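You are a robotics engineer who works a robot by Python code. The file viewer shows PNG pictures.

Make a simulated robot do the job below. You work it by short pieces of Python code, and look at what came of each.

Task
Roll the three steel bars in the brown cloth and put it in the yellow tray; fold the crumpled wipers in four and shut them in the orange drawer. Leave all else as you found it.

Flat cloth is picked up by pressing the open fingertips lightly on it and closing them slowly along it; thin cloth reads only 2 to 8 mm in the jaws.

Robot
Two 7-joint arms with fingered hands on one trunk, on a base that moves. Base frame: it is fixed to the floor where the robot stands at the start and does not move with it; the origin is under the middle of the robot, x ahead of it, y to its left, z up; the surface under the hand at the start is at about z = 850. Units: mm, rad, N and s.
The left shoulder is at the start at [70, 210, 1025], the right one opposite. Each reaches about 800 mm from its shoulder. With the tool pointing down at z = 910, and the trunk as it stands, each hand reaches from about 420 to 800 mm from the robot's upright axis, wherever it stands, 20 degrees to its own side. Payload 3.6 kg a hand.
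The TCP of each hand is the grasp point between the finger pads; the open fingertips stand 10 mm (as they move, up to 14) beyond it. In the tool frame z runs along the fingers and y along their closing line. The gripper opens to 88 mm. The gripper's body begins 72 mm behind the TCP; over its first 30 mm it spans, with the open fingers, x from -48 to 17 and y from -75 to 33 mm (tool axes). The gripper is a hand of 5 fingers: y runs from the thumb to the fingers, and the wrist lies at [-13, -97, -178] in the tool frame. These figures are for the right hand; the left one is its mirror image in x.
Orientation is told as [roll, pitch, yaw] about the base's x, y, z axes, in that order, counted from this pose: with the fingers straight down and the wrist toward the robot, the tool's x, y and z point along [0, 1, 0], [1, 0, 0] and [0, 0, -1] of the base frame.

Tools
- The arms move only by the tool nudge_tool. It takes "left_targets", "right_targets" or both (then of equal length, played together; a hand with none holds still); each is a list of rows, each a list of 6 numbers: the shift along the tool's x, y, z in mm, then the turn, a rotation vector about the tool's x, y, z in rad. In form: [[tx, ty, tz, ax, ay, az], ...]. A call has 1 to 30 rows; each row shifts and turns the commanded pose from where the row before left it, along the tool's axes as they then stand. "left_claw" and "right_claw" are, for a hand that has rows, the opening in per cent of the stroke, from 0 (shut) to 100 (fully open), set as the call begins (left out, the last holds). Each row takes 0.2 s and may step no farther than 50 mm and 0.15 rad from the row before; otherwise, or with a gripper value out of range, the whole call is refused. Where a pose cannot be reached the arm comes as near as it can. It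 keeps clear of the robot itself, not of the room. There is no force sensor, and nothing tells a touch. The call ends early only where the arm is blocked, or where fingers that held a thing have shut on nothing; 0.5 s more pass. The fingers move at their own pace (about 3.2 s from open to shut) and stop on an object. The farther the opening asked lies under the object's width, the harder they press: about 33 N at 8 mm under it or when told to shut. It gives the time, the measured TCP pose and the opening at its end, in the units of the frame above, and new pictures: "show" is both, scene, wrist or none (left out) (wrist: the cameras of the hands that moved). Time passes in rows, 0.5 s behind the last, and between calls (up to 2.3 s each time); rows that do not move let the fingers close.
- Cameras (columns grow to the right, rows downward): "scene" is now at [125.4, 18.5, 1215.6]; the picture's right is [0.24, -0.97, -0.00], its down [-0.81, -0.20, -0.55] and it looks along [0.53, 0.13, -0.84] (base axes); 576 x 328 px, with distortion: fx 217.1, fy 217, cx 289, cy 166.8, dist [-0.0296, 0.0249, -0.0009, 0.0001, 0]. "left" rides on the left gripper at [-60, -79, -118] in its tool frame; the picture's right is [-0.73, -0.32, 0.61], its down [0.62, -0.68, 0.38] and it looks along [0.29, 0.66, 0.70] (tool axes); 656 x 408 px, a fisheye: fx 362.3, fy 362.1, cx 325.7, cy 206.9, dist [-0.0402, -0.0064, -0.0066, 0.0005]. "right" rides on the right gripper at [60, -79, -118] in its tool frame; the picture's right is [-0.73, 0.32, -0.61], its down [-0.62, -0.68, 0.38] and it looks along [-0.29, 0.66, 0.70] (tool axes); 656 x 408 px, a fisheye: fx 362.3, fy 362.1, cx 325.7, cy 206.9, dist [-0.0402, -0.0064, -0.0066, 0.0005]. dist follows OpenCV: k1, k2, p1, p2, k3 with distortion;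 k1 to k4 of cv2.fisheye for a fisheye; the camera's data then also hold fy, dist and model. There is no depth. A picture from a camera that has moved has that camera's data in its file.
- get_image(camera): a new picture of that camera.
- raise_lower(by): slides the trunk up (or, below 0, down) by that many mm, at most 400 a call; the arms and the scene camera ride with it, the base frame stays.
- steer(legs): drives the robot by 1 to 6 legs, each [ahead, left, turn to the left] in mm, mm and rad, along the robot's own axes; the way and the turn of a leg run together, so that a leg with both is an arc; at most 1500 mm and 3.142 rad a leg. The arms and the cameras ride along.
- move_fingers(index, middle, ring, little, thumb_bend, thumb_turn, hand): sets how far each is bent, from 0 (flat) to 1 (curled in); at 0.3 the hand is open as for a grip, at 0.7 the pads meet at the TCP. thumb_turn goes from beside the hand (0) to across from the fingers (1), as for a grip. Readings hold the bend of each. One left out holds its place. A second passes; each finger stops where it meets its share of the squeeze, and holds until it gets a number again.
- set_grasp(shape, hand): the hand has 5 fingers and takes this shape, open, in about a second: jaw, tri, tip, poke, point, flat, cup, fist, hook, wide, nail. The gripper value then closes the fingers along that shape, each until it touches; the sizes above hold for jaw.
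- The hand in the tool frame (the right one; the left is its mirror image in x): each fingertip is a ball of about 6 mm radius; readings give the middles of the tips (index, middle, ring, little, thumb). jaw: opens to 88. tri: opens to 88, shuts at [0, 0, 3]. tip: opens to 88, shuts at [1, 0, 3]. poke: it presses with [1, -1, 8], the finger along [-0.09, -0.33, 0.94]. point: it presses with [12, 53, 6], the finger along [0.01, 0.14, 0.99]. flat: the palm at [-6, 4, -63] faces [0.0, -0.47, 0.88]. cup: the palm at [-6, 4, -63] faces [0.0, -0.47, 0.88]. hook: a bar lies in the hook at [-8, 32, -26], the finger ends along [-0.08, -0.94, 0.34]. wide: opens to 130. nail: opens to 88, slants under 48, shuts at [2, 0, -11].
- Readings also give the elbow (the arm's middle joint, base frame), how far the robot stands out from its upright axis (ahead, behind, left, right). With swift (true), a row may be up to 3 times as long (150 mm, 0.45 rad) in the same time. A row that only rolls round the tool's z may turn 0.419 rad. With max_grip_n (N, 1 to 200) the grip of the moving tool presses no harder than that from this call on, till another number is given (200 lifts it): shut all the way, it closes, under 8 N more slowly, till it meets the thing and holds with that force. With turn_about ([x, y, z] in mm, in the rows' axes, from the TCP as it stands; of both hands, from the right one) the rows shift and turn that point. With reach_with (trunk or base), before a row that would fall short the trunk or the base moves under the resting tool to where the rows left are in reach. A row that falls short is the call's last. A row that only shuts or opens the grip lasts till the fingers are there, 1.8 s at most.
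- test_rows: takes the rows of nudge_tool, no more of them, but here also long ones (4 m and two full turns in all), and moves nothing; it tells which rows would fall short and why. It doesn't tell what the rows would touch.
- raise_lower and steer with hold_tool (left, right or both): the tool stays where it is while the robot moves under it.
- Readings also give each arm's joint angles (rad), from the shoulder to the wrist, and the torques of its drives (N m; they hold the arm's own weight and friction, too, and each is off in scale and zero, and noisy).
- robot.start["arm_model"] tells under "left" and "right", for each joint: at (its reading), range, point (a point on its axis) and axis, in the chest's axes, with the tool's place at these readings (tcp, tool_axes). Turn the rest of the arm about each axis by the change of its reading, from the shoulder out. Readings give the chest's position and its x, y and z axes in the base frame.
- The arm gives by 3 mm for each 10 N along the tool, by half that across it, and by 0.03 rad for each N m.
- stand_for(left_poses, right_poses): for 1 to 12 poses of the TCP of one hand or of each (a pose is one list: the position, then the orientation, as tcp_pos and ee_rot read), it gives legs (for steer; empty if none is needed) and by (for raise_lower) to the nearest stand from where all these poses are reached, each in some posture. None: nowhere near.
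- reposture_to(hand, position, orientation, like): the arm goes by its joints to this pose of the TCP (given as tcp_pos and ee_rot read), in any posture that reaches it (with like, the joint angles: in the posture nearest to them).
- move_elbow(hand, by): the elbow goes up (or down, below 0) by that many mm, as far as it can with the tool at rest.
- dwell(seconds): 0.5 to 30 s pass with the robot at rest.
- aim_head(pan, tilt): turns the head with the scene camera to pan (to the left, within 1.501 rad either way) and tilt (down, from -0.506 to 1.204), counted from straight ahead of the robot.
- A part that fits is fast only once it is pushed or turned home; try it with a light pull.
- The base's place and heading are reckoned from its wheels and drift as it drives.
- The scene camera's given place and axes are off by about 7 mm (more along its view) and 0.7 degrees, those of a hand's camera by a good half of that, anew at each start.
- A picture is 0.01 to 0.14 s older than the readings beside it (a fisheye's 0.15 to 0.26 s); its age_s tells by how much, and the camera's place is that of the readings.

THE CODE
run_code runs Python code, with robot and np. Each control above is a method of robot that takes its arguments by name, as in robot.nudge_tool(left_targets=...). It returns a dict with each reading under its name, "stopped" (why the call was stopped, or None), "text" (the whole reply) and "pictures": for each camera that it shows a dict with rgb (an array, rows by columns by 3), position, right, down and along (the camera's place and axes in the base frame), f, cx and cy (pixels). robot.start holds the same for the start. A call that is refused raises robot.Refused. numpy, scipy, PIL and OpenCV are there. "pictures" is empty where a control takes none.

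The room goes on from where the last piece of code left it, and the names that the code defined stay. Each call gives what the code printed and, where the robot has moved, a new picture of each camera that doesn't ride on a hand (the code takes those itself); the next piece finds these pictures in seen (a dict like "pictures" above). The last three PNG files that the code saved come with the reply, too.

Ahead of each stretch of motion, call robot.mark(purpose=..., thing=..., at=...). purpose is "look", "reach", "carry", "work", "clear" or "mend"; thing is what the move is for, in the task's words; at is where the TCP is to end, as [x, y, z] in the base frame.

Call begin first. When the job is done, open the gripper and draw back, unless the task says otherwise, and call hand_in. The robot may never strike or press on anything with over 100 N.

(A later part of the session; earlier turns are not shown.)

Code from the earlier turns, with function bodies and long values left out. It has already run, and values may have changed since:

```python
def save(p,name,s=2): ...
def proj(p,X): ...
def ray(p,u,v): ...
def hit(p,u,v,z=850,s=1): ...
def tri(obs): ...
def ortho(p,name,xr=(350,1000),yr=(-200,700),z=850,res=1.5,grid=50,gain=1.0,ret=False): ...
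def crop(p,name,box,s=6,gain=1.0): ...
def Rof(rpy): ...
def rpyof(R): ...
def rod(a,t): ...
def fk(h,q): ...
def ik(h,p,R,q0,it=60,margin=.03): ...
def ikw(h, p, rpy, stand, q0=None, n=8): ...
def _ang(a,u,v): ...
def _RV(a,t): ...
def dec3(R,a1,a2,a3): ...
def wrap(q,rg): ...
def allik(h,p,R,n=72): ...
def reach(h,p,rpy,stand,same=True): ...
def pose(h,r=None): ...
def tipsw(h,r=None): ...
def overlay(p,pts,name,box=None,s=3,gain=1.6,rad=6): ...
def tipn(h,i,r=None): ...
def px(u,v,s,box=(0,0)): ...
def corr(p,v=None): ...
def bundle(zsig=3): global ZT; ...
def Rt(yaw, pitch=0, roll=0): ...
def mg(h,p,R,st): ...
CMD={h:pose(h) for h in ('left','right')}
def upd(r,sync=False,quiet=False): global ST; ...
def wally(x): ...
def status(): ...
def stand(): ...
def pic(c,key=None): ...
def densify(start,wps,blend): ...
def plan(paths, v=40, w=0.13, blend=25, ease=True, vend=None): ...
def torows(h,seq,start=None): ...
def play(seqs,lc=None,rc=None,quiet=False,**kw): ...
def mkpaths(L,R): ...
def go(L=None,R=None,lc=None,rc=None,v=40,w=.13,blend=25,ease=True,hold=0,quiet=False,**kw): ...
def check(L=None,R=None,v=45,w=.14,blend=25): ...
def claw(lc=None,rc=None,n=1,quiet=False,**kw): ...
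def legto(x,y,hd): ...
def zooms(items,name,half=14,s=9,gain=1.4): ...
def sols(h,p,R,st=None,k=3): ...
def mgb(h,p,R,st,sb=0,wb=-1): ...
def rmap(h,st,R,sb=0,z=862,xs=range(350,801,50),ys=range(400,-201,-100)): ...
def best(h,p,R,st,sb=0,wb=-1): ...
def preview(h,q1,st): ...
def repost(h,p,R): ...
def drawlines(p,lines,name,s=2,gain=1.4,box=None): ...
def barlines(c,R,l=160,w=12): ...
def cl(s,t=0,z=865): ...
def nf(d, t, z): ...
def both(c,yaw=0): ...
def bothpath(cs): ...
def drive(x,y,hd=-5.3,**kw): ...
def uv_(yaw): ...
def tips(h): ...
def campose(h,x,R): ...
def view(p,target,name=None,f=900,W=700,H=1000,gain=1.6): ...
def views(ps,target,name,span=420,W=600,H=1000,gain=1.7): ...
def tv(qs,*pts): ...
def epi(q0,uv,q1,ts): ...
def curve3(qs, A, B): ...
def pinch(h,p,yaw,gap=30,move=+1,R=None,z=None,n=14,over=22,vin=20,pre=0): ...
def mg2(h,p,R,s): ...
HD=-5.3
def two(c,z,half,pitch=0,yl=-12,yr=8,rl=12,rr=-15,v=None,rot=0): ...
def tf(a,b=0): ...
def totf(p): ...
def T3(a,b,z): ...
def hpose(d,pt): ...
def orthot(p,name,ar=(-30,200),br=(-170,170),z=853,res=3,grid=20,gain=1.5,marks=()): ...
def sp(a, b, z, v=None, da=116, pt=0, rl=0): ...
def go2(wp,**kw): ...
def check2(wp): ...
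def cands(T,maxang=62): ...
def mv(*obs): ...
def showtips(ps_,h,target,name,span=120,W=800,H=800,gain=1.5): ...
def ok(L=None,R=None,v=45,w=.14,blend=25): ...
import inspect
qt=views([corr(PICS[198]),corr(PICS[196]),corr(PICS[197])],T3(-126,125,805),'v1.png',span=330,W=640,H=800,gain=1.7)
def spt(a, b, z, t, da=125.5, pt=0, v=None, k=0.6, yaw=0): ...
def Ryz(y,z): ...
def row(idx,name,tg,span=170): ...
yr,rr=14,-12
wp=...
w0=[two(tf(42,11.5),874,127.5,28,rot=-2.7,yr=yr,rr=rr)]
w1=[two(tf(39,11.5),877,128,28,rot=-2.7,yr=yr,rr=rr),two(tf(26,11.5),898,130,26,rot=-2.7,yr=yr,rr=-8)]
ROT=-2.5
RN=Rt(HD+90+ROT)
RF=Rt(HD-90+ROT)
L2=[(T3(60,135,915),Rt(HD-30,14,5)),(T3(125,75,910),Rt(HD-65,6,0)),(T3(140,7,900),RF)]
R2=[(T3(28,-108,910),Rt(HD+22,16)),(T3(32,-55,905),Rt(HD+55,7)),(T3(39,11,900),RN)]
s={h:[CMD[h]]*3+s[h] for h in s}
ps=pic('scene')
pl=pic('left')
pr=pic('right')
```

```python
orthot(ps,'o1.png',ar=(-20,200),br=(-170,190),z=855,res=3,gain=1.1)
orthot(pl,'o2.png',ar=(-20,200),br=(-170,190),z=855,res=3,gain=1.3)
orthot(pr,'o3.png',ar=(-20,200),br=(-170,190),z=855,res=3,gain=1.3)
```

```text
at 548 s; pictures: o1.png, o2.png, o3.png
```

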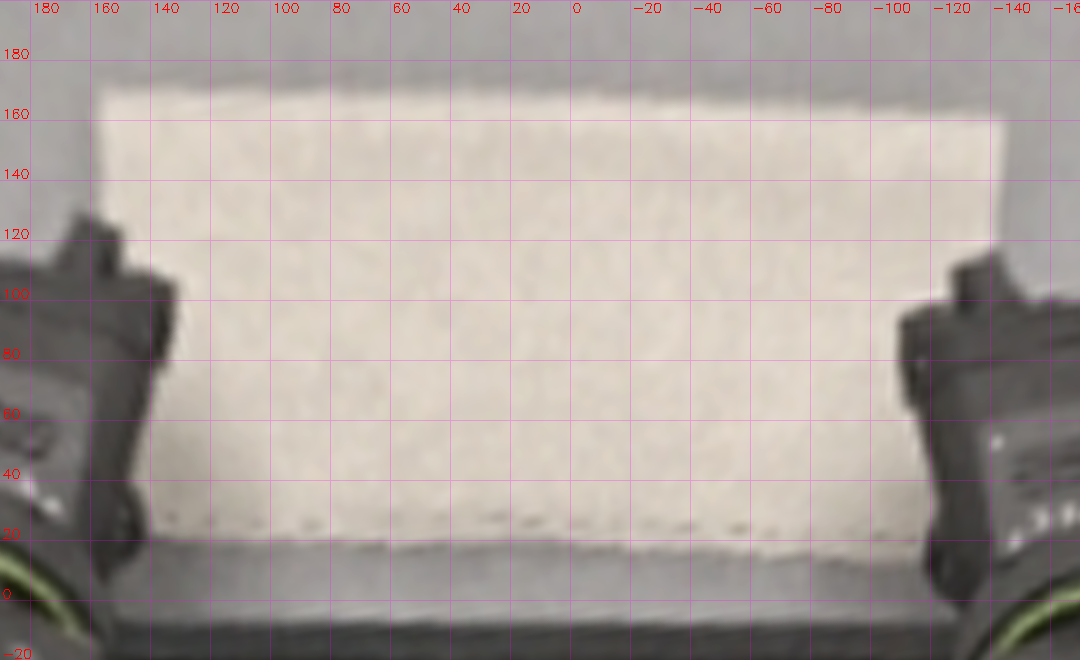

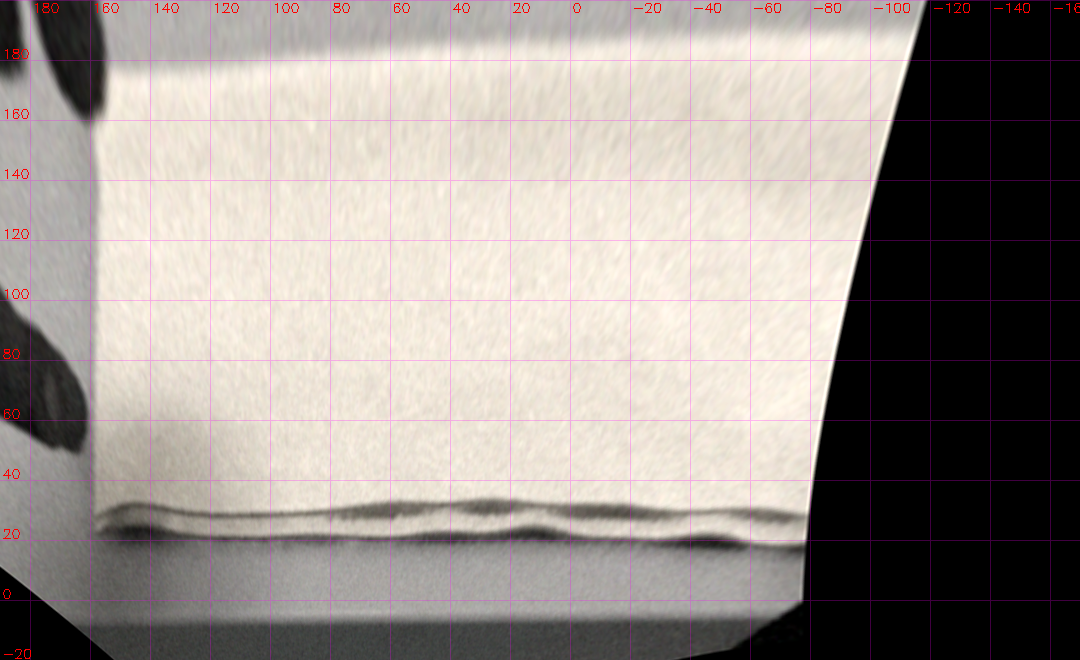

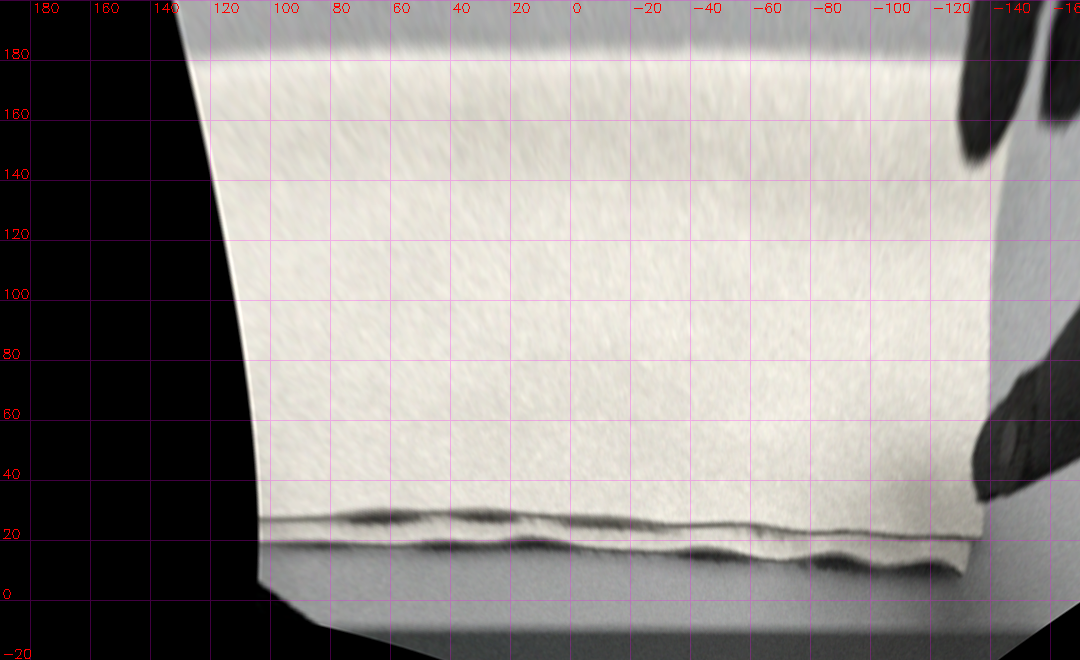

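```python
pn=T3(41,11.5,860.2); pf=T3(143,7.2,860.6)
L2=[(T3(60,135,915),Rt(HD-30,14,5)),(T3(125,75,910),Rt(HD-65,6,0)),(pf+[0,0,28],RF)]
R2=[(T3(28,-108,910),Rt(HD+22,16)),(T3(33,-55,903),Rt(HD+55,7)),(pn+[0,0,28],RN)]
ok(L=L2+[(pf,RF)],R=R2+[(pn,RN)])
robot.mark(purpose='reach',thing='white wiper',at=list(map(float,pn)))
go(L=L2,R=R2,lc=58,rc=58,v=35,max_grip_n=7.5)
pl=pic('left'); pr=pic('right')
print(tips('left'),tips('right'))
def mk(h): return [tuple(totf(t)) for t in tipsw(h)[[0,1,4]]]
orthot(pl,'o2.png',ar=(-10,190),br=(-120,130),z=857,res=4,gain=1.2,marks=mk('left')+mk('right'))
orthot(pr,'o3.png',ar=(-10,190),br=(-120,130),z=857,res=4,gain=1.2,marks=mk('left')+mk('right'))
```

```text
L [598.2  94.  888.7] rpy [  0.2  -0.2 -97.8] err [0.1 0.  0.1] 0.2 gap 56.1 elb [410.0, 318.0, 1228.0] q [ 1.56  0.1  -2.44  0.88 -0.08  0.77  1.5 ]
R [496.1 109.1 888. ] rpy [ 0.3  0.  82.3] err [-0.8  1.4 -0.2] 0.3 gap 59.8 elb [368.0, -130.0, 1291.0] q [ 1.77  0.1  -2.56  1.51  0.2   0.27  1.44]
base [16.0, 129.3, -0.09] chest z 1252.7 out [640.0, 270.0, 300.0, 290.0] t 551.8
[[-6.4, 34.4, 1.9], [7.5, 35.6, 2.8], [-0.1, -34.9, 2.7]] [[7.1, 35.5, 4.8], [-7.0, 35.1, 3.1], [-0.3, -35.9, 3.0]]
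at 552 s; pictures: scene, o2.png, o3.png
```

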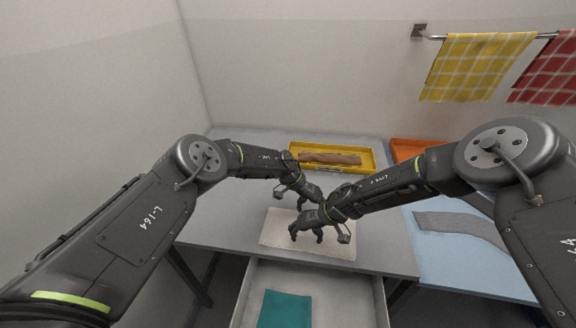

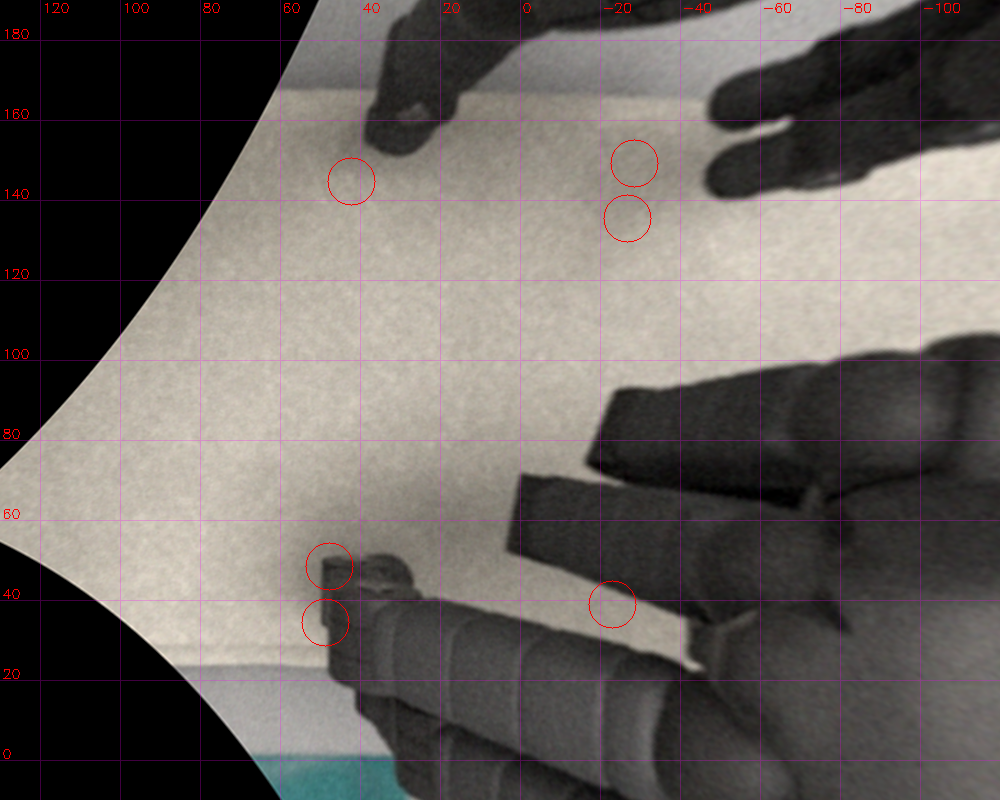

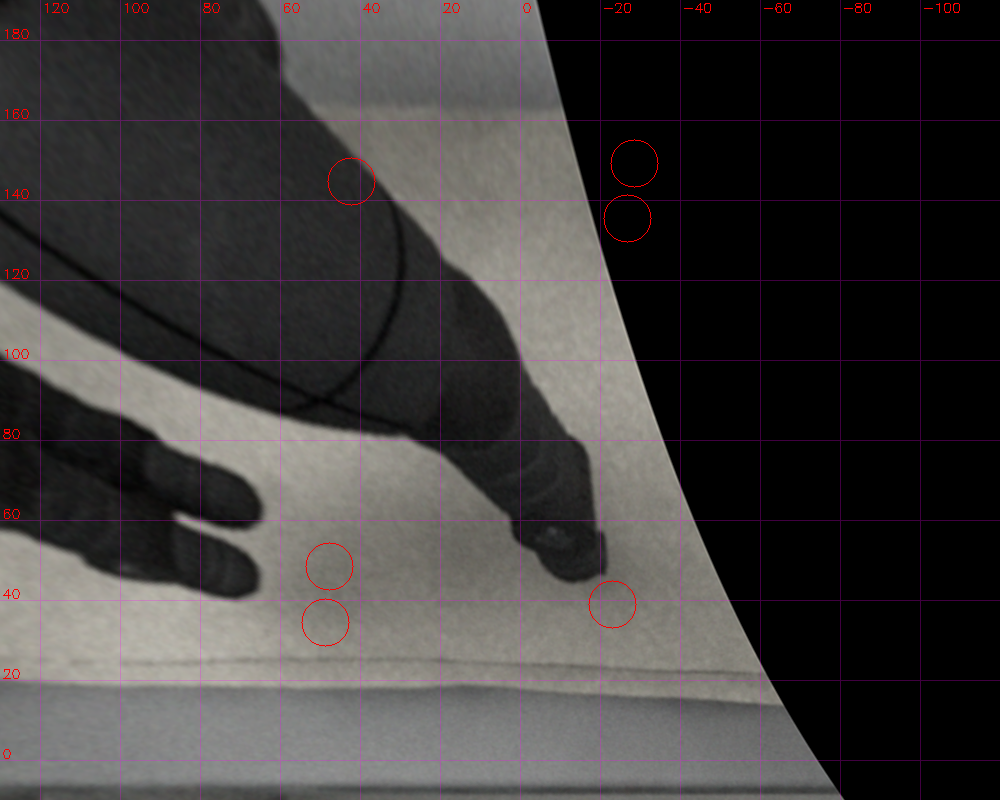

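```python
def sq(a,b,z,pt=0,da=102,rot=0,v=None):
    e=uv_(HD+rot); p=T3(a,b,z)
    L=(p+da*np.array([e[0],e[1],0]),Rt(HD-90+rot,-pt,0)); R=(p,Rt(HD+90+rot,pt,0))
    return (L+(v,),R+(v,)) if v else (L,R)
print(sq(41,11.5,860,rot=ROT)[0][0],pf)
path=[sq(41,11.5,860.3,rot=ROT),sq(38,8,1008,rot=ROT),sq(-150,-110,1008),sq(-183,-172,905),sq(-183,-188,858,-8),sq(-183,-154,838,-10),sq(-183,-106,792,-10),sq(-183,-72,756,-8),sq(-183,-58,742,-8)]
check2(path)
```

```text
[597.94325411  93.82065156 860.        ] [598.05370007  93.96022382 860.6       ]
every row is in reach
left fingertips at the last pose, as now bent (base frame): [[359.0, 16.0, 744.0], [373.0, 15.0, 744.0], [391.0, 61.0, 787.0], [400.0, 61.0, 792.0], [372.0, 84.0, 735.0]]
right fingertips at the last pose, as now bent (base frame): [[263.0, 94.0, 734.0], [277.0, 93.0, 735.0], [288.0, 58.0, 790.0], [298.0, 57.0, 795.0], [264.0, 24.0, 745.0]]
at 552 s; pictures: scene
```

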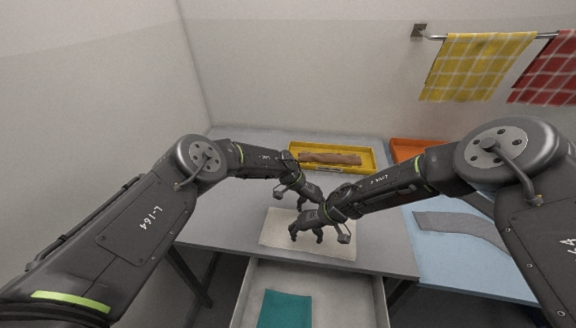

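```python
robot.mark(purpose='reach',thing='white wiper',at=list(map(float,pn)))
go(L=[(pf,RF)],R=[(pn,RN)],v=12,max_grip_n=7.5)
robot.mark(purpose='work',thing='white wiper',at=list(map(float,pn)))
claw(lc=0,rc=0,n=5,max_grip_n=7.5)
print(tips('left'),tips('right'))
pl=pic('left'); pr=pic('right')
views([pl,pr],T3(92,9,862),'v.png',span=170,W=950,H=680,gain=1.3);
```

```text
L [598.3  93.7 862.1] rpy [  0.1  -0.3 -97.8] err [ 0.2 -0.3  1.5] 0.3 gap 56.1 elb [405.0, 315.0, 1195.0] q [ 1.44  0.1  -2.33  0.76 -0.22  0.81  1.52]
R [496.2 109.1 862. ] rpy [ 0.3 -0.1 82.2] err [-0.7  1.4  1.8] 0.3 gap 59.8 elb [369.0, -134.0, 1263.0] q [ 1.68  0.12 -2.52  1.44  0.09  0.26  1.49]
base [16.1, 129.3, -0.09] chest z 1253.9 out [640.0, 270.0, 300.0, 300.0] t 553.0
L [598.1  93.7 862.9] rpy [  0.1  -0.1 -97.7] err [ 0.  -0.3  2.3] 0.2 gap 0.0 elb [405.0, 314.0, 1195.0] q [ 1.44  0.1  -2.33  0.75 -0.22  0.81  1.52]
R [496.3 108.9 862.7] rpy [ 0.3  0.  82.2] err [-0.6  1.2  2.5] 0.3 gap 0.0 elb [369.0, -133.0, 1264.0] q [ 1.68  0.12 -2.53  1.44  0.09  0.26  1.5 ]
base [16.0, 129.3, -0.09] chest z 1253.8 out [640.0, 270.0, 300.0, 300.0] t 557.3
[[-7.7, 2.5, 4.6], [7.2, 3.4, 3.7], [0.5, -11.2, 2.6]] [[7.2, 3.1, 4.1], [-6.2, 3.8, 3.6], [-1.1, -11.6, 4.3]]
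at 557 s; pictures: scene, v.png
```

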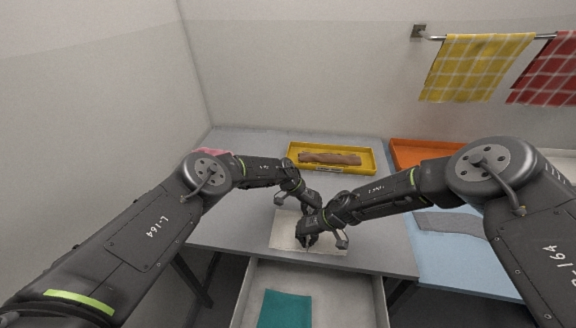

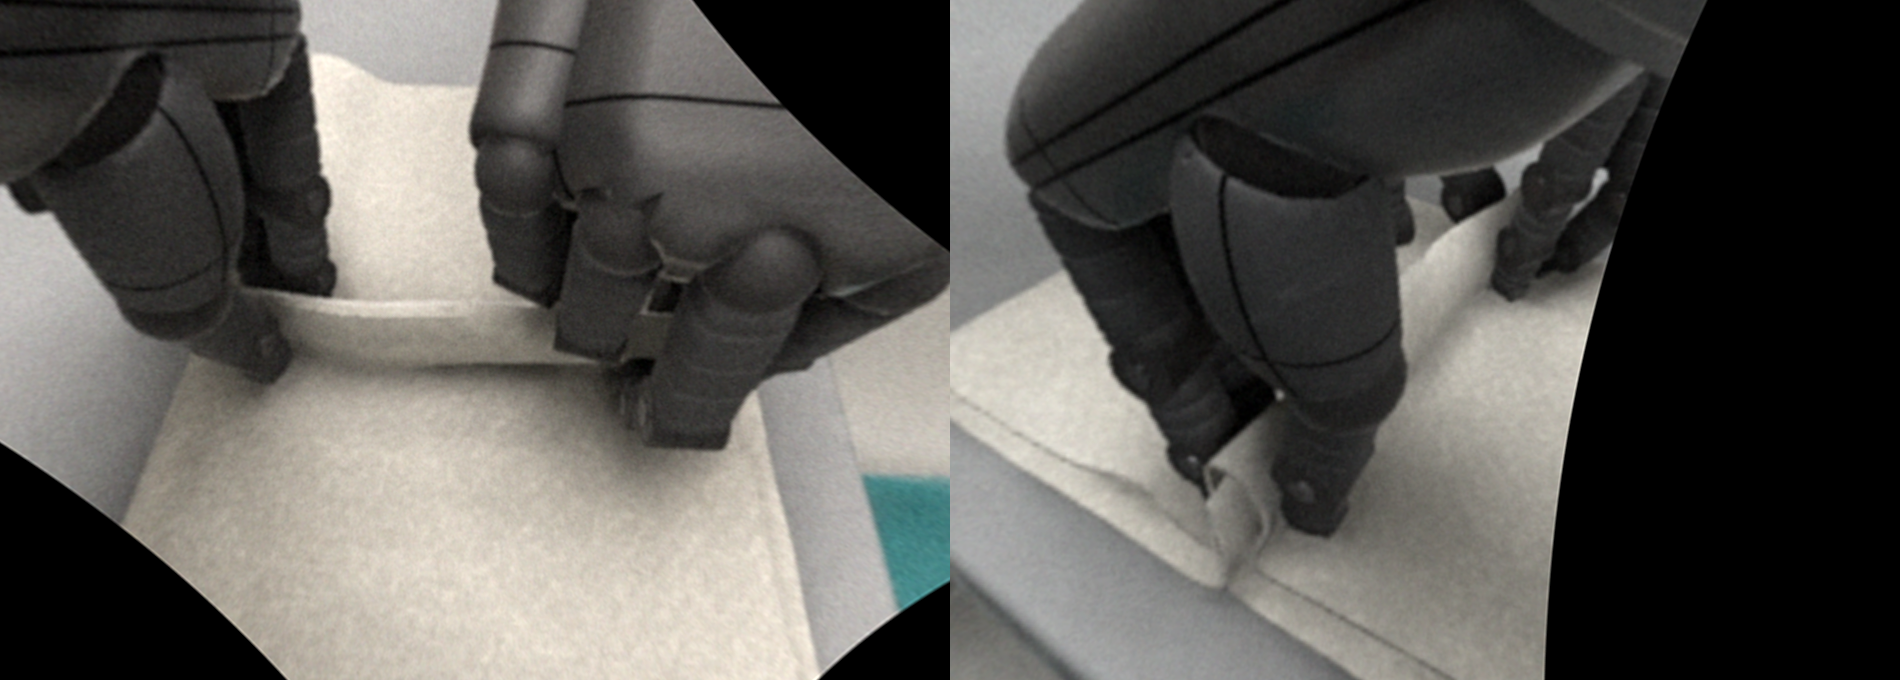

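```python
wp=[sq(41,11.5,900,rot=ROT,v=22),sq(36,8,1012,rot=ROT),sq(-150,-105,1012),sq(-183,-165,905)]
ok(L=[w[0] for w in wp],R=[w[1] for w in wp])
robot.mark(purpose='carry',thing='white wiper',at=list(map(float,wp[-1][1][0])))
go2(wp,v=34,max_grip_n=7.5)
ps=pic('scene'); pl=pic('left'); pr=pic('right')
qs=views([ps,pl,pr],T3(-132,-165,830),'v.png',span=300,W=640,H=800,gain=1.7)
print(tips('left'),tips('right'))
```

```text
L [359.1 -56.2 904.9] rpy [  0.2   0.1 -95.4] err [-0.   0.6 -0.1] 0.2 gap 0.0 elb [380.0, 214.0, 1320.0] q [ 1.87 -0.25 -2.47  1.72 -0.42 -0.07  2.37]
R [257.7 -47.3 905.4] rpy [ 0.2  0.1 84.7] err [0.2 0.1 0.4] 0.2 gap 0.0 elb [165.0, -377.0, 1233.0] q [ 1.56  1.22 -2.34  2.43 -1.95  0.48  2.75]
base [16.0, 129.3, -0.09] chest z 1254.3 out [440.0, 270.0, 270.0, 560.0] t 562.2
[[-7.7, 1.9, 3.6], [7.2, 3.4, 3.7], [0.5, -11.2, 2.6]] [[7.9, 1.7, 3.0], [-8.3, 4.0, 3.4], [-1.1, -11.6, 4.3]]
at 562 s; pictures: scene, v.png
```

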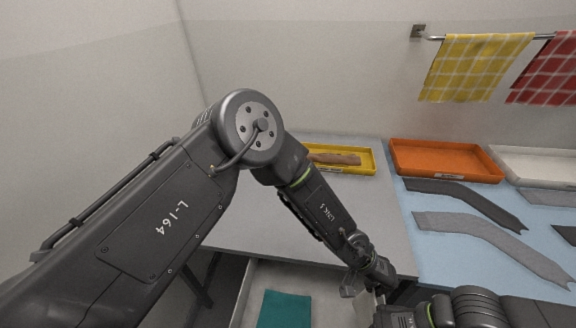

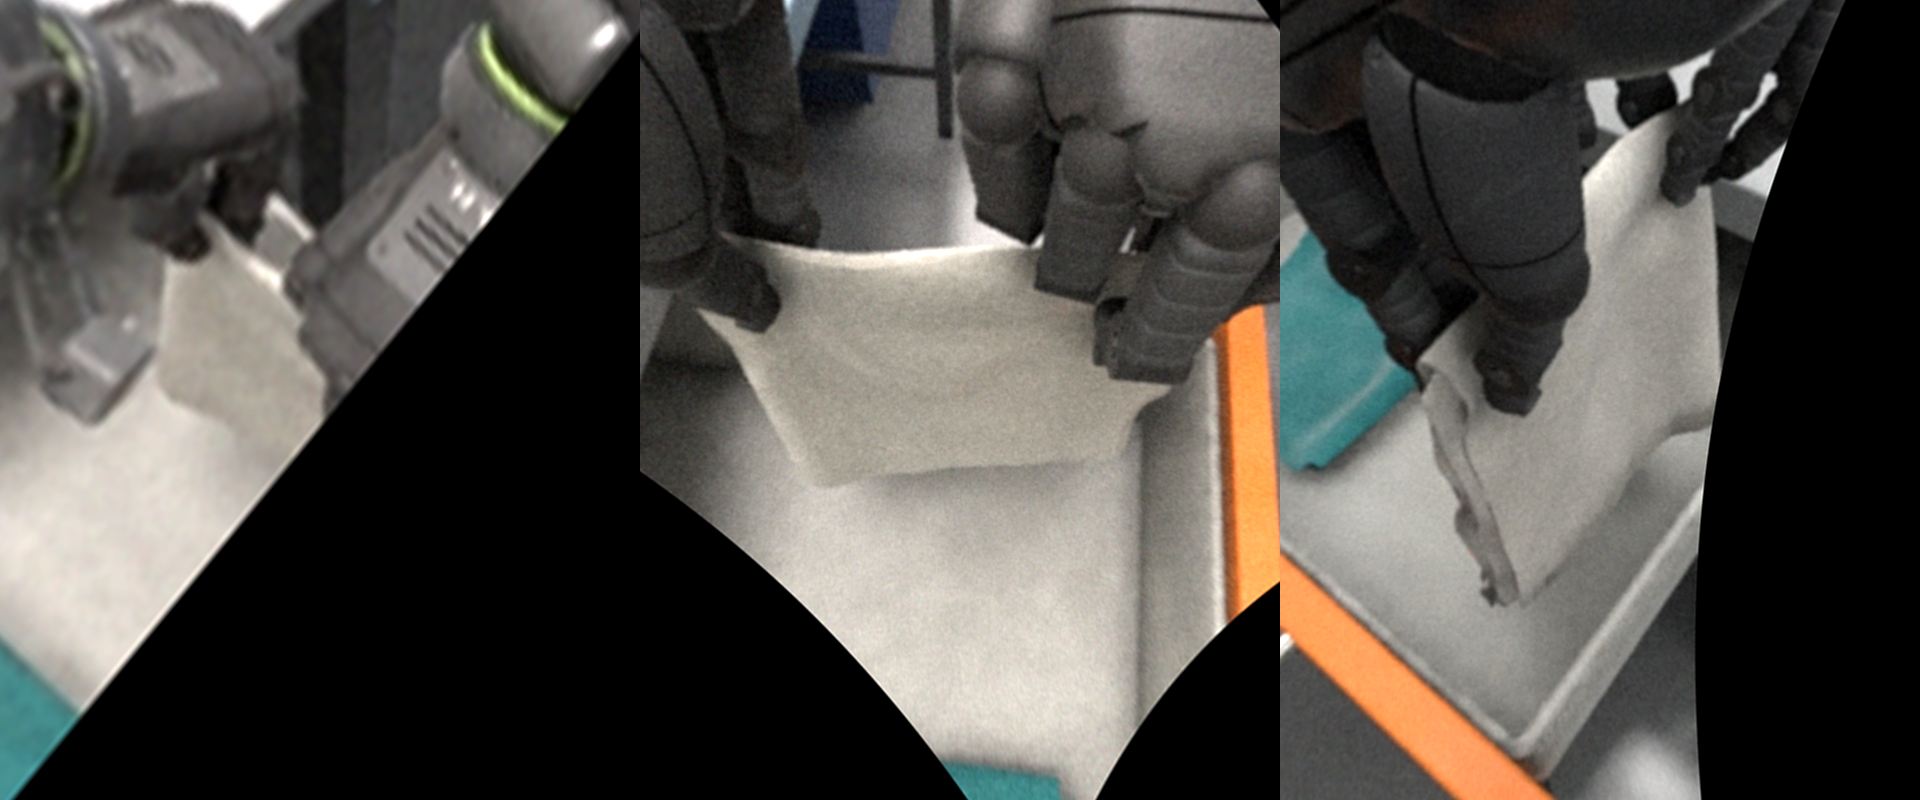

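```python
r=tv(qs,(163,392),(822,487)); print(r,totf(r[0]))
wp=[sq(-183,-190,862,-10),sq(-183,-158,834,-12),sq(-183,-112,792,-11),sq(-183,-74,754,-9),sq(-183,-59,742,-8)]
ok(L=[w[0] for w in wp],R=[w[1] for w in wp])
if totf(r[0])[1]<-138:
    robot.mark(purpose='carry',thing='white wiper',at=list(map(float,wp[-1][1][0])))
    go2(wp,v=22,blend=12,max_grip_n=7.5)
    ps=pic('scene'); pl=pic('left'); pr=pic('right')
    qs=views([ps,pl,pr],T3(-130,-115,730),'v.png',span=260,W=640,H=800,gain=1.4)
    print(tips('left'),tips('right'))
```

```text
(array([356.6, -17.3, 824.6]), [0.6, 0.6]) [ -87.1 -125.9]
at 562 s; pictures: scene
```

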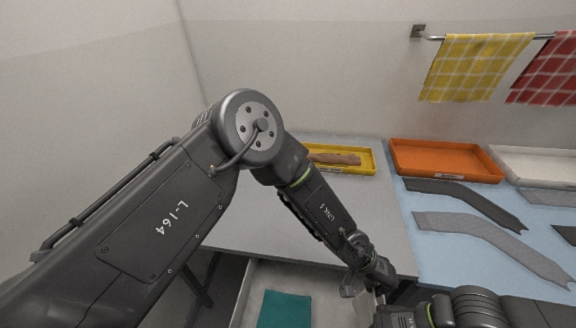

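```python
for z in (780,790,800):
    print(z,totf(hit(qs[1],822-640,487,z)),totf(hit(qs[1],1115-640,457,z)),totf(hit(qs[0],163,392,z)),totf(hit(qs[2],1500-1280,605,z)))
r=tv(qs,(1115,457),(1485,603)); print(r,totf(r[0]))
# the teal one, for comparison
for z in (775,785): print(z,totf(hit(qt[1],808-640,480,z)),totf(hit(qt[1],1095-640,455,z)))
```

```text
780 [ -74.6 -135.9] [-202.2 -167.9] [ -72.2 -134. ] [-203.9 -170.1]
790 [ -77.4 -133.8] [-199.8 -164.5] [ -75.6 -132. ] [-205.4 -173.2]
800 [ -80.1 -131.6] [-197.4 -161.1] [ -79.  -130.1] [-206.9 -176.3]
(array([236.1, -46.8, 780.6]), [2.7, 2.7]) [-204.4 -166.4]
775 [-61.2 158.3] [-188.3  134.3]
785 [-64.2 160.3] [-186.1  137.2]
at 562 s; pictures: none, as the robot has not moved
```

```python
wp=[sq(-183,-184,856,-18),sq(-183,-160,834,-22),sq(-183,-108,800,-17),sq(-183,-70,760,-10),sq(-183,-56,743,-8)]
ok(L=[w[0] for w in wp],R=[w[1] for w in wp])
robot.mark(purpose='carry',thing='white wiper',at=list(map(float,wp[-1][1][0])))
go2(wp,v=22,blend=12,max_grip_n=7.5)
ps=pic('scene'); pl=pic('left'); pr=pic('right')
qs=views([ps,pl,pr],T3(-130,-115,730),'v.png',span=260,W=640,H=800,gain=1.4)
print(tips('left'),tips('right'))
```

```text
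L [369.3  52.6 743. ] rpy [ -0.2  -8.  -95.3] err [0.1 0.9 0. ] 0.2 gap 0.0 elb [379.0, 371.0, 1121.0] q [ 1.18  0.28 -2.27  1.5  -0.74  0.02  1.83]
R [267.7  62.  744. ] rpy [ 0.1  8.  85. ] err [0.1 0.9 1. ] 0.3 gap 0.0 elb [148.0, -262.0, 1014.0] q [ 0.36  0.67 -1.34  1.93 -2.44  0.91  2.74]
base [16.0, 129.3, -0.09] chest z 1252.7 out [430.0, 270.0, 350.0, 440.0] t 566.2
[[-7.7, 1.9, 3.6], [7.2, 3.4, 3.7], [0.5, -11.2, 2.6]] [[6.9, 1.9, 3.5], [-8.5, 3.1, 3.8], [-1.1, -11.6, 4.3]]
at 566 s; pictures: scene, v.png
```

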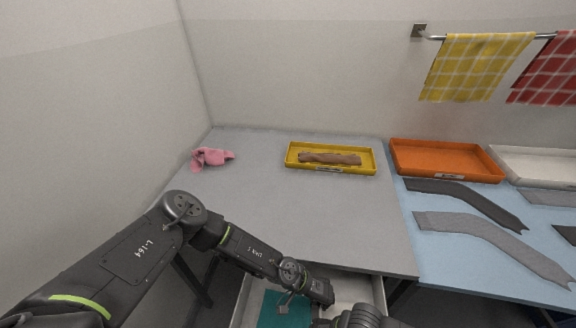

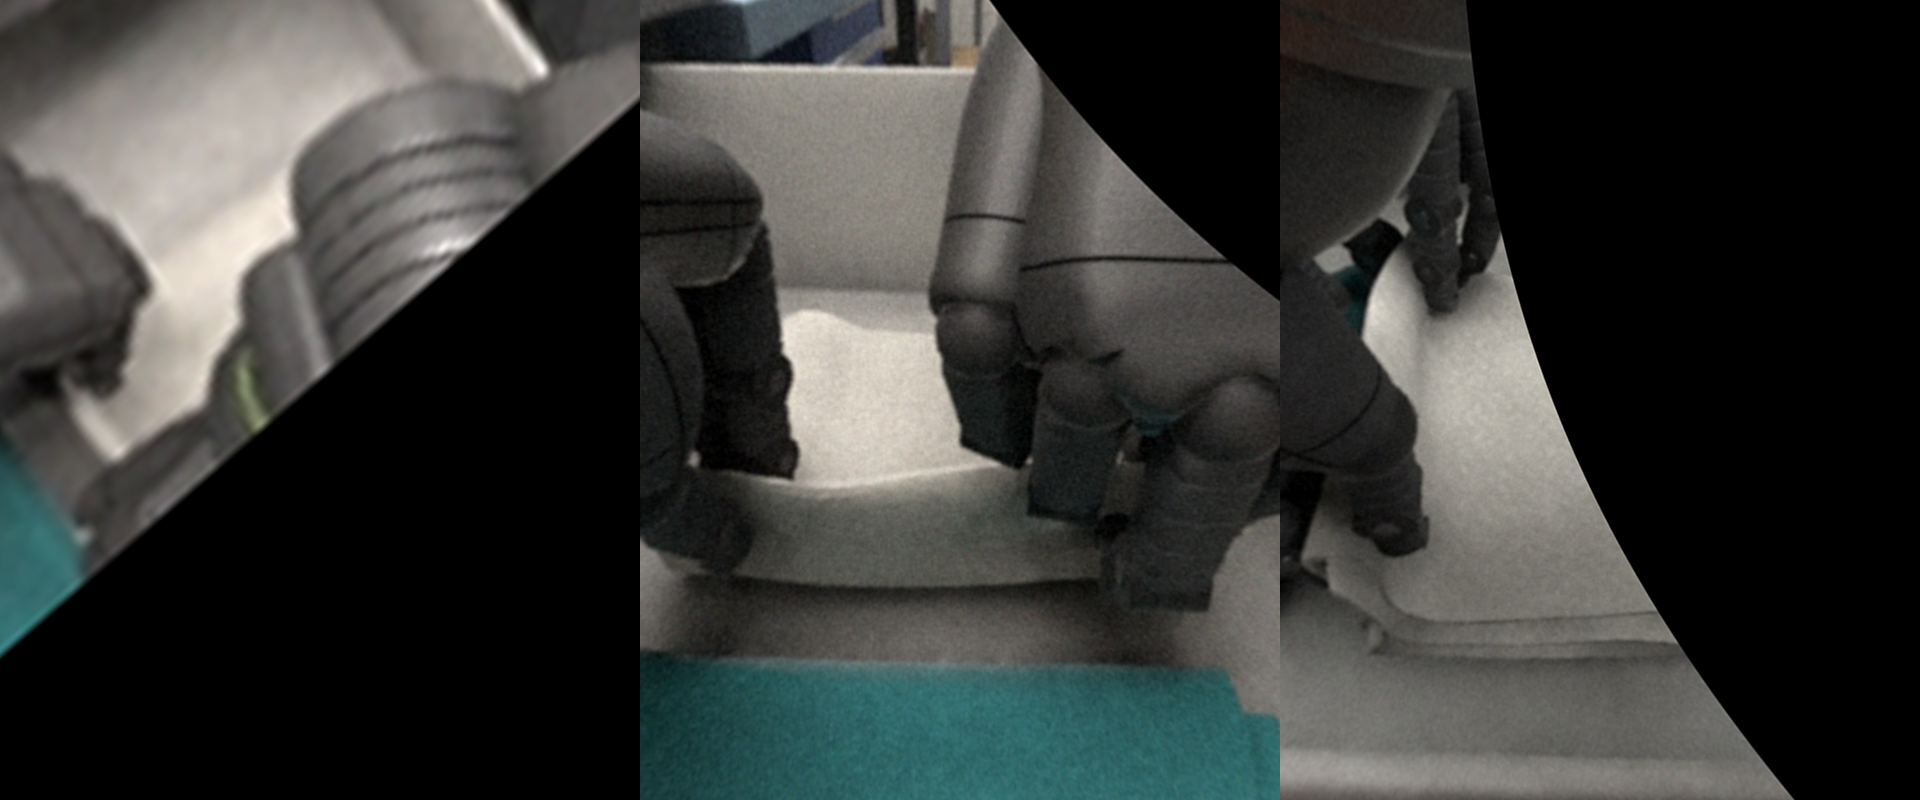

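```python
wp=[sq(-183,-42,748,-7,v=9),sq(-183,-18,768,-5,v=14),sq(-180,-12,830,0,v=30),sq(-150,-20,910,0,da=135,v=35)]
ok(L=[w[0][:2] for w in wp],R=[w[1][:2] for w in wp])
robot.mark(purpose='clear',thing='white wiper',at=list(map(float,wp[-1][1][0])))
s=plan(mkpaths([w[0] for w in wp],[w[1] for w in wp]),20,.13,8,True)
s={h:[CMD[h]]*4+s[h] for h in s}
play(s,30,30,False,max_grip_n=7.5)
ps=pic('scene'); pl=pic('left'); pr=pic('right')
save(pl,'l.png',1.5); save(pr,'r.png',1.5)
orthot(pl,'o2.png',ar=(-240,0),br=(-220,60),z=725,res=3.5,gain=1.5)
```

```text
L [438.7  82.5 909.6] rpy [ -0.1   0.  -95.7] err [ 0.5  1.  -0.4] 0.4 gap 31.1 elb [405.0, 369.0, 1304.0] q [ 1.82  0.27 -2.46  1.79 -0.48  0.16  1.99]
R [303.8  94.9 910.5] rpy [ 0.2  0.1 84.6] err [0.  1.  0.5] 0.2 gap 29.7 elb [186.0, -263.0, 1031.0] q [ 0.5   0.65 -1.09  2.28 -2.2   1.22  2.88]
base [16.0, 129.3, -0.09] chest z 1252.7 out [490.0, 270.0, 340.0, 450.0] t 570.4
at 570 s; pictures: scene, l.png, r.png, o2.png
```

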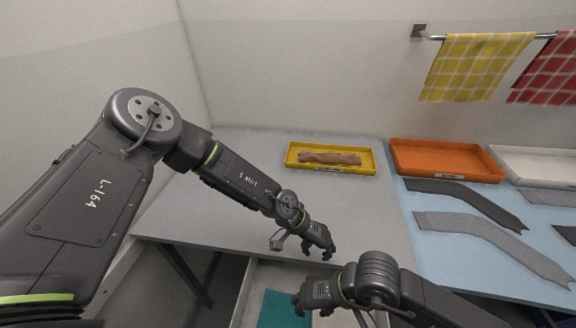

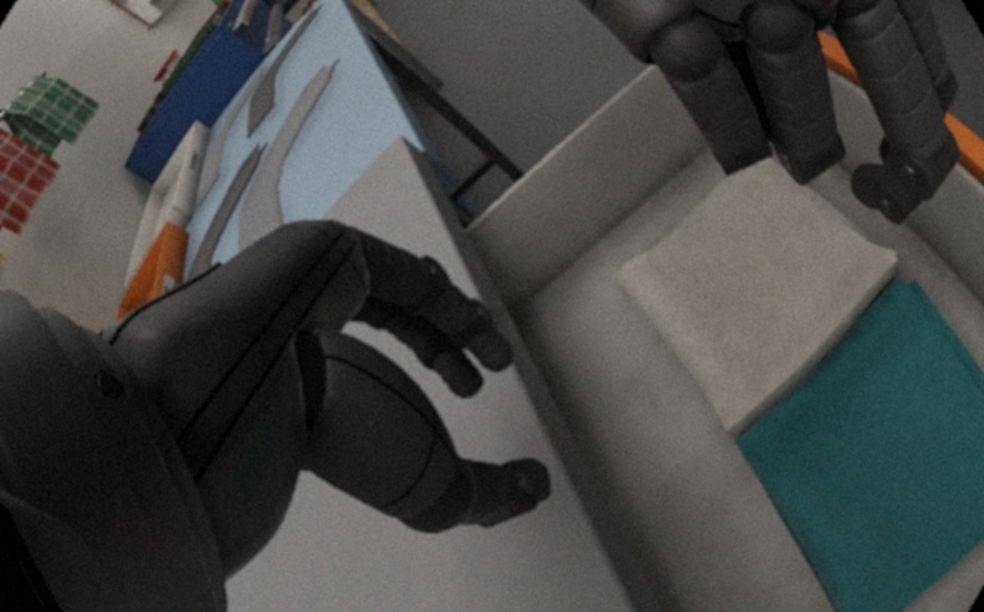

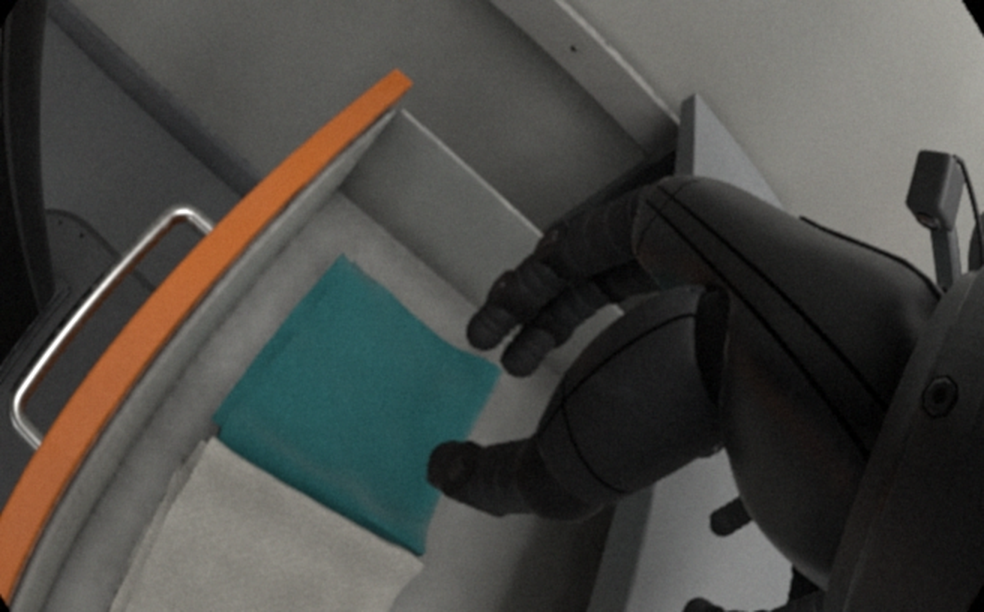

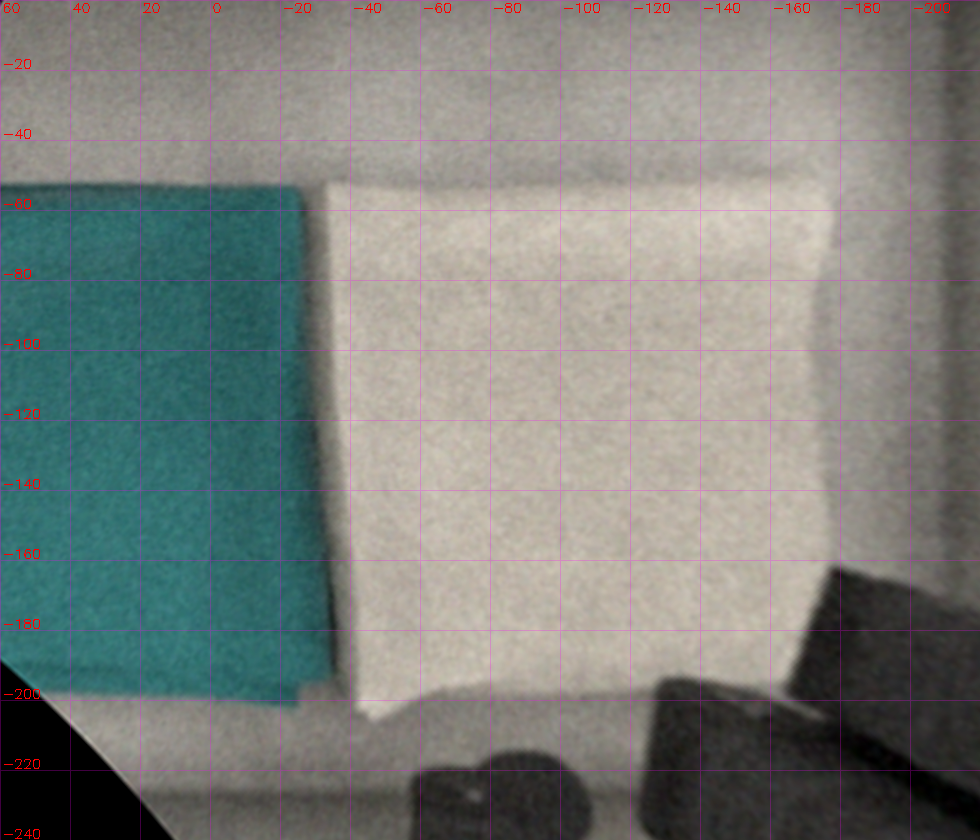

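```python
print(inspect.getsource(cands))
T=np.array([900,540,870.])
cs=cands(T); print(cs if cs is not None else '')
```

```text
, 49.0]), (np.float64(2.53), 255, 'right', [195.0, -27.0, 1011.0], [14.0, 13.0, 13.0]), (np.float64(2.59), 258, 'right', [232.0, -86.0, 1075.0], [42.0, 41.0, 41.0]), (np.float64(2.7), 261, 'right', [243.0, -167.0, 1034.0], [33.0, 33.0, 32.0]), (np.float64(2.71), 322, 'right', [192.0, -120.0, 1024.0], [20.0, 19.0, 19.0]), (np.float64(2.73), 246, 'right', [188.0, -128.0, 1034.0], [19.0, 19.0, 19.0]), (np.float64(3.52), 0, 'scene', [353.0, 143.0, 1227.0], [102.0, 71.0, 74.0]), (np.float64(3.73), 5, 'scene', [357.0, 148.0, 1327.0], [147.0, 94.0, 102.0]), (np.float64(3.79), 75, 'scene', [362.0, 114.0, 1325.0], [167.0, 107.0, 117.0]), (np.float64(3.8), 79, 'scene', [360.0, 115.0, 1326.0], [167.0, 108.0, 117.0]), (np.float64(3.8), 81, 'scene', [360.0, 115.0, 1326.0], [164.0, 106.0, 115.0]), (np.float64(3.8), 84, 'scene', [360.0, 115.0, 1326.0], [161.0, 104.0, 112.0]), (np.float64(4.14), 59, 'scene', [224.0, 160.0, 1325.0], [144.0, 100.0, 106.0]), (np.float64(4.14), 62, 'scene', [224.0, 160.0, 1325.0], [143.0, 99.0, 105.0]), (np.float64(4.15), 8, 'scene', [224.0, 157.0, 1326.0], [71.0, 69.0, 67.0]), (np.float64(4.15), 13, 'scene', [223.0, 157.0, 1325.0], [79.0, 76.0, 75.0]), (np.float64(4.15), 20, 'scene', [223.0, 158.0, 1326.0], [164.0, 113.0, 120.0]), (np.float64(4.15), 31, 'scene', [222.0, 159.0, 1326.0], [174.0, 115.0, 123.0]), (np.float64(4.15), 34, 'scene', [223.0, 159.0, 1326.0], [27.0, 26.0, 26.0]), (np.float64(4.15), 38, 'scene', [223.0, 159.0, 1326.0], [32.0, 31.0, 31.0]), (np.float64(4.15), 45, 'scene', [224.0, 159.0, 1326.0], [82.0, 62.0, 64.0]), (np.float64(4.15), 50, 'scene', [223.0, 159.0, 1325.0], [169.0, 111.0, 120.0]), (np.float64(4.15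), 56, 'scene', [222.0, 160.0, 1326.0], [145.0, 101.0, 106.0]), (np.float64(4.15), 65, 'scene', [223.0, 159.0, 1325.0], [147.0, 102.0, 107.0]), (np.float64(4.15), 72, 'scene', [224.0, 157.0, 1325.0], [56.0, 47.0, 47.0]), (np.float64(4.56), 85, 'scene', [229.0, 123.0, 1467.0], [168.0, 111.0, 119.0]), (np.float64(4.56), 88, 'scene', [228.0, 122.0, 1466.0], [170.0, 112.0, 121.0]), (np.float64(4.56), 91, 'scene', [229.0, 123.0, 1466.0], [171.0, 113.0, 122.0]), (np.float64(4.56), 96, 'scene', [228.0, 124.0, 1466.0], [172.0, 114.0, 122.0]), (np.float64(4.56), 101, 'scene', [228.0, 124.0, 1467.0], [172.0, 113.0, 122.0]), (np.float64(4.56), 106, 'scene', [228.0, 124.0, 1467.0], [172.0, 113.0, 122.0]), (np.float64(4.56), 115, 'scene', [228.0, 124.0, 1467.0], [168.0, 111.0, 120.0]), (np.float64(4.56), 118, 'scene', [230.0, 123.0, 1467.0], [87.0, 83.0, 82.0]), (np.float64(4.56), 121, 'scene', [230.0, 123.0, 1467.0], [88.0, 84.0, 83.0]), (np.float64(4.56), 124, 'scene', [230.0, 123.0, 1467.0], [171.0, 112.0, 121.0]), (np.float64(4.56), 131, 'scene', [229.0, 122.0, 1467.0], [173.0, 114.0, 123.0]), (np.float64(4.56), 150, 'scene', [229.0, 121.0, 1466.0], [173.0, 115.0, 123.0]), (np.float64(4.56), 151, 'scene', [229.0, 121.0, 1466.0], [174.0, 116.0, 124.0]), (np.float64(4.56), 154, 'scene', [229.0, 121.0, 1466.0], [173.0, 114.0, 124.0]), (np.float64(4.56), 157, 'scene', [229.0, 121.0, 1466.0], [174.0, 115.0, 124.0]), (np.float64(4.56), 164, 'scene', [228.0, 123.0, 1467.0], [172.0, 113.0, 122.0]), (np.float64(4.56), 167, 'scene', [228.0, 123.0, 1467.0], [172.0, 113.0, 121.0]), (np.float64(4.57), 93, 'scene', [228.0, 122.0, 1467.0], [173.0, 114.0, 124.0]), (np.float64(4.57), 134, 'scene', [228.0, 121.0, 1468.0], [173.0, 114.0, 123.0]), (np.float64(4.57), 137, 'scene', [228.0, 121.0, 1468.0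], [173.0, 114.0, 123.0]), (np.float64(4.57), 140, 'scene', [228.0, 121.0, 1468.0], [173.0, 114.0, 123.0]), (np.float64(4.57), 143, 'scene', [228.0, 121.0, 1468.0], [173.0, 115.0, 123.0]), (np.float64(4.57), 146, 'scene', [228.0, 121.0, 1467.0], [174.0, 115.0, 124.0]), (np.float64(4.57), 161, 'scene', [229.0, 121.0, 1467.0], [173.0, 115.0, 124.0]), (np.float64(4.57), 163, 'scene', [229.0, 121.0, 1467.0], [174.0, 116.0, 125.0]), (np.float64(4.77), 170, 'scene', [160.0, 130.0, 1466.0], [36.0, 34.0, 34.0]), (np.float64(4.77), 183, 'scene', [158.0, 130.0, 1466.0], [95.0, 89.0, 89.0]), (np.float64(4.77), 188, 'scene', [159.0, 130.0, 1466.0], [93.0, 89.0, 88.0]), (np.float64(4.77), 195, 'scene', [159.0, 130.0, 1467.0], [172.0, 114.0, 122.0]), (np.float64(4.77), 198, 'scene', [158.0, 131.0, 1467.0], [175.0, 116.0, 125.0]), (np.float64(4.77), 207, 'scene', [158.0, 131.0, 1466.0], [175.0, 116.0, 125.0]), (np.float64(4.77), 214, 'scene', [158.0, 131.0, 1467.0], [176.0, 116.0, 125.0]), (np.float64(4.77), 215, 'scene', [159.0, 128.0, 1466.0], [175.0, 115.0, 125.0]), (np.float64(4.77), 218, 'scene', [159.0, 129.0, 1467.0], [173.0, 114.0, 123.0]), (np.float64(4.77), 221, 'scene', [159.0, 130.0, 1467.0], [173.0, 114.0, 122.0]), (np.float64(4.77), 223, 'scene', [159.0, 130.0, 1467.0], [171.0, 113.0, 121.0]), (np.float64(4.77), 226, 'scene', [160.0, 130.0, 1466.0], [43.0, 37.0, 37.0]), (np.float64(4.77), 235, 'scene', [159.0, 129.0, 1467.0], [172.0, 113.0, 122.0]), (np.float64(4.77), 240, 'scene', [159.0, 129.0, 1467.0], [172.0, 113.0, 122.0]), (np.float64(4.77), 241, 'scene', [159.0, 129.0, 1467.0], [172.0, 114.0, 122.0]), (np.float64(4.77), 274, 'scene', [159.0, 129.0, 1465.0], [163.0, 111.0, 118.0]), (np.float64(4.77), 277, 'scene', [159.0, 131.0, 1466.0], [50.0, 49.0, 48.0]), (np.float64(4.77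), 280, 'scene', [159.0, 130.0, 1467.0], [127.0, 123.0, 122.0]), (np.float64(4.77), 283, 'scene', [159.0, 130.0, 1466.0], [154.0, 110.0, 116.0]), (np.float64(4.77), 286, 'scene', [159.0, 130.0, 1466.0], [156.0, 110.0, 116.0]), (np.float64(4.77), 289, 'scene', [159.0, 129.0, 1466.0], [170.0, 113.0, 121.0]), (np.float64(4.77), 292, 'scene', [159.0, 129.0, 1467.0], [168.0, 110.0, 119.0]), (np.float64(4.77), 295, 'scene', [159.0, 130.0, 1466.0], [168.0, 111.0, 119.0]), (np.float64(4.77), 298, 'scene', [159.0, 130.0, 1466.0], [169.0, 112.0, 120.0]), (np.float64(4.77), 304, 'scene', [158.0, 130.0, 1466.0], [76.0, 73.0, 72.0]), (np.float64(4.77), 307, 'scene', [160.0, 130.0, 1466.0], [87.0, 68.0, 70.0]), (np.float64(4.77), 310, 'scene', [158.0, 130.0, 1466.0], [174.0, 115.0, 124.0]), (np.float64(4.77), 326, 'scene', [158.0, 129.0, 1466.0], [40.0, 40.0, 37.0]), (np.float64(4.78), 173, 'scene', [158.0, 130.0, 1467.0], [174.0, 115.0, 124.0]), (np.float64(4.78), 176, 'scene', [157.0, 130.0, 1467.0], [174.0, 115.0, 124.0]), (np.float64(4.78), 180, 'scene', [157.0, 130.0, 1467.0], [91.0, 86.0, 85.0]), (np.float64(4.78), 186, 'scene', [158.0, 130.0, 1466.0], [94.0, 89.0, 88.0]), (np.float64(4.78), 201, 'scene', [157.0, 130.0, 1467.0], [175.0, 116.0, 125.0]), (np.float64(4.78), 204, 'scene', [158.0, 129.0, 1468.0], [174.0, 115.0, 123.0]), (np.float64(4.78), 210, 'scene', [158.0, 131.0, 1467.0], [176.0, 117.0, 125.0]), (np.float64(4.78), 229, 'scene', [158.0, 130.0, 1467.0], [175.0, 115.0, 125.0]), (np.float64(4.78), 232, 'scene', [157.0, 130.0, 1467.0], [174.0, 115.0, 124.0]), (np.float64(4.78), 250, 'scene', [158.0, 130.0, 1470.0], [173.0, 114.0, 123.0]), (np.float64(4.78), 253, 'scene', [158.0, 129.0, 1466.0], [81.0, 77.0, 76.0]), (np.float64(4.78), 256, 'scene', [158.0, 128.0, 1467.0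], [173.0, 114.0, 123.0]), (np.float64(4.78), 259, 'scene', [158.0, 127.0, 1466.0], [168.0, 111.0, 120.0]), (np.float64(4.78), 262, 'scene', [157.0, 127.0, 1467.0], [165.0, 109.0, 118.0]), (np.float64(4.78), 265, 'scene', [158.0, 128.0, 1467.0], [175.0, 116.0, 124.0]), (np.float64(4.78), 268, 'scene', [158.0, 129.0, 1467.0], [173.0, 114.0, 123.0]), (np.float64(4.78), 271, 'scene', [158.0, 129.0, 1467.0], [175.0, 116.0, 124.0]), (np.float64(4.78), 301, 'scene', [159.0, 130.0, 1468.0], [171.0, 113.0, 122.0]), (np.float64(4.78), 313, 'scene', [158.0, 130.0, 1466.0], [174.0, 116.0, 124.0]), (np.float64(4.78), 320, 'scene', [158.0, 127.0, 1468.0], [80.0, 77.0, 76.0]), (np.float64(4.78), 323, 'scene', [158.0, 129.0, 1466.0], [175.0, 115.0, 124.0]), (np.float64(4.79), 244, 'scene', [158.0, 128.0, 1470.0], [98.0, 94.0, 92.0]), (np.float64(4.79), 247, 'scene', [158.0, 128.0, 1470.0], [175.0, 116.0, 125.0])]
at 570 s; pictures: none, as the robot has not moved
```

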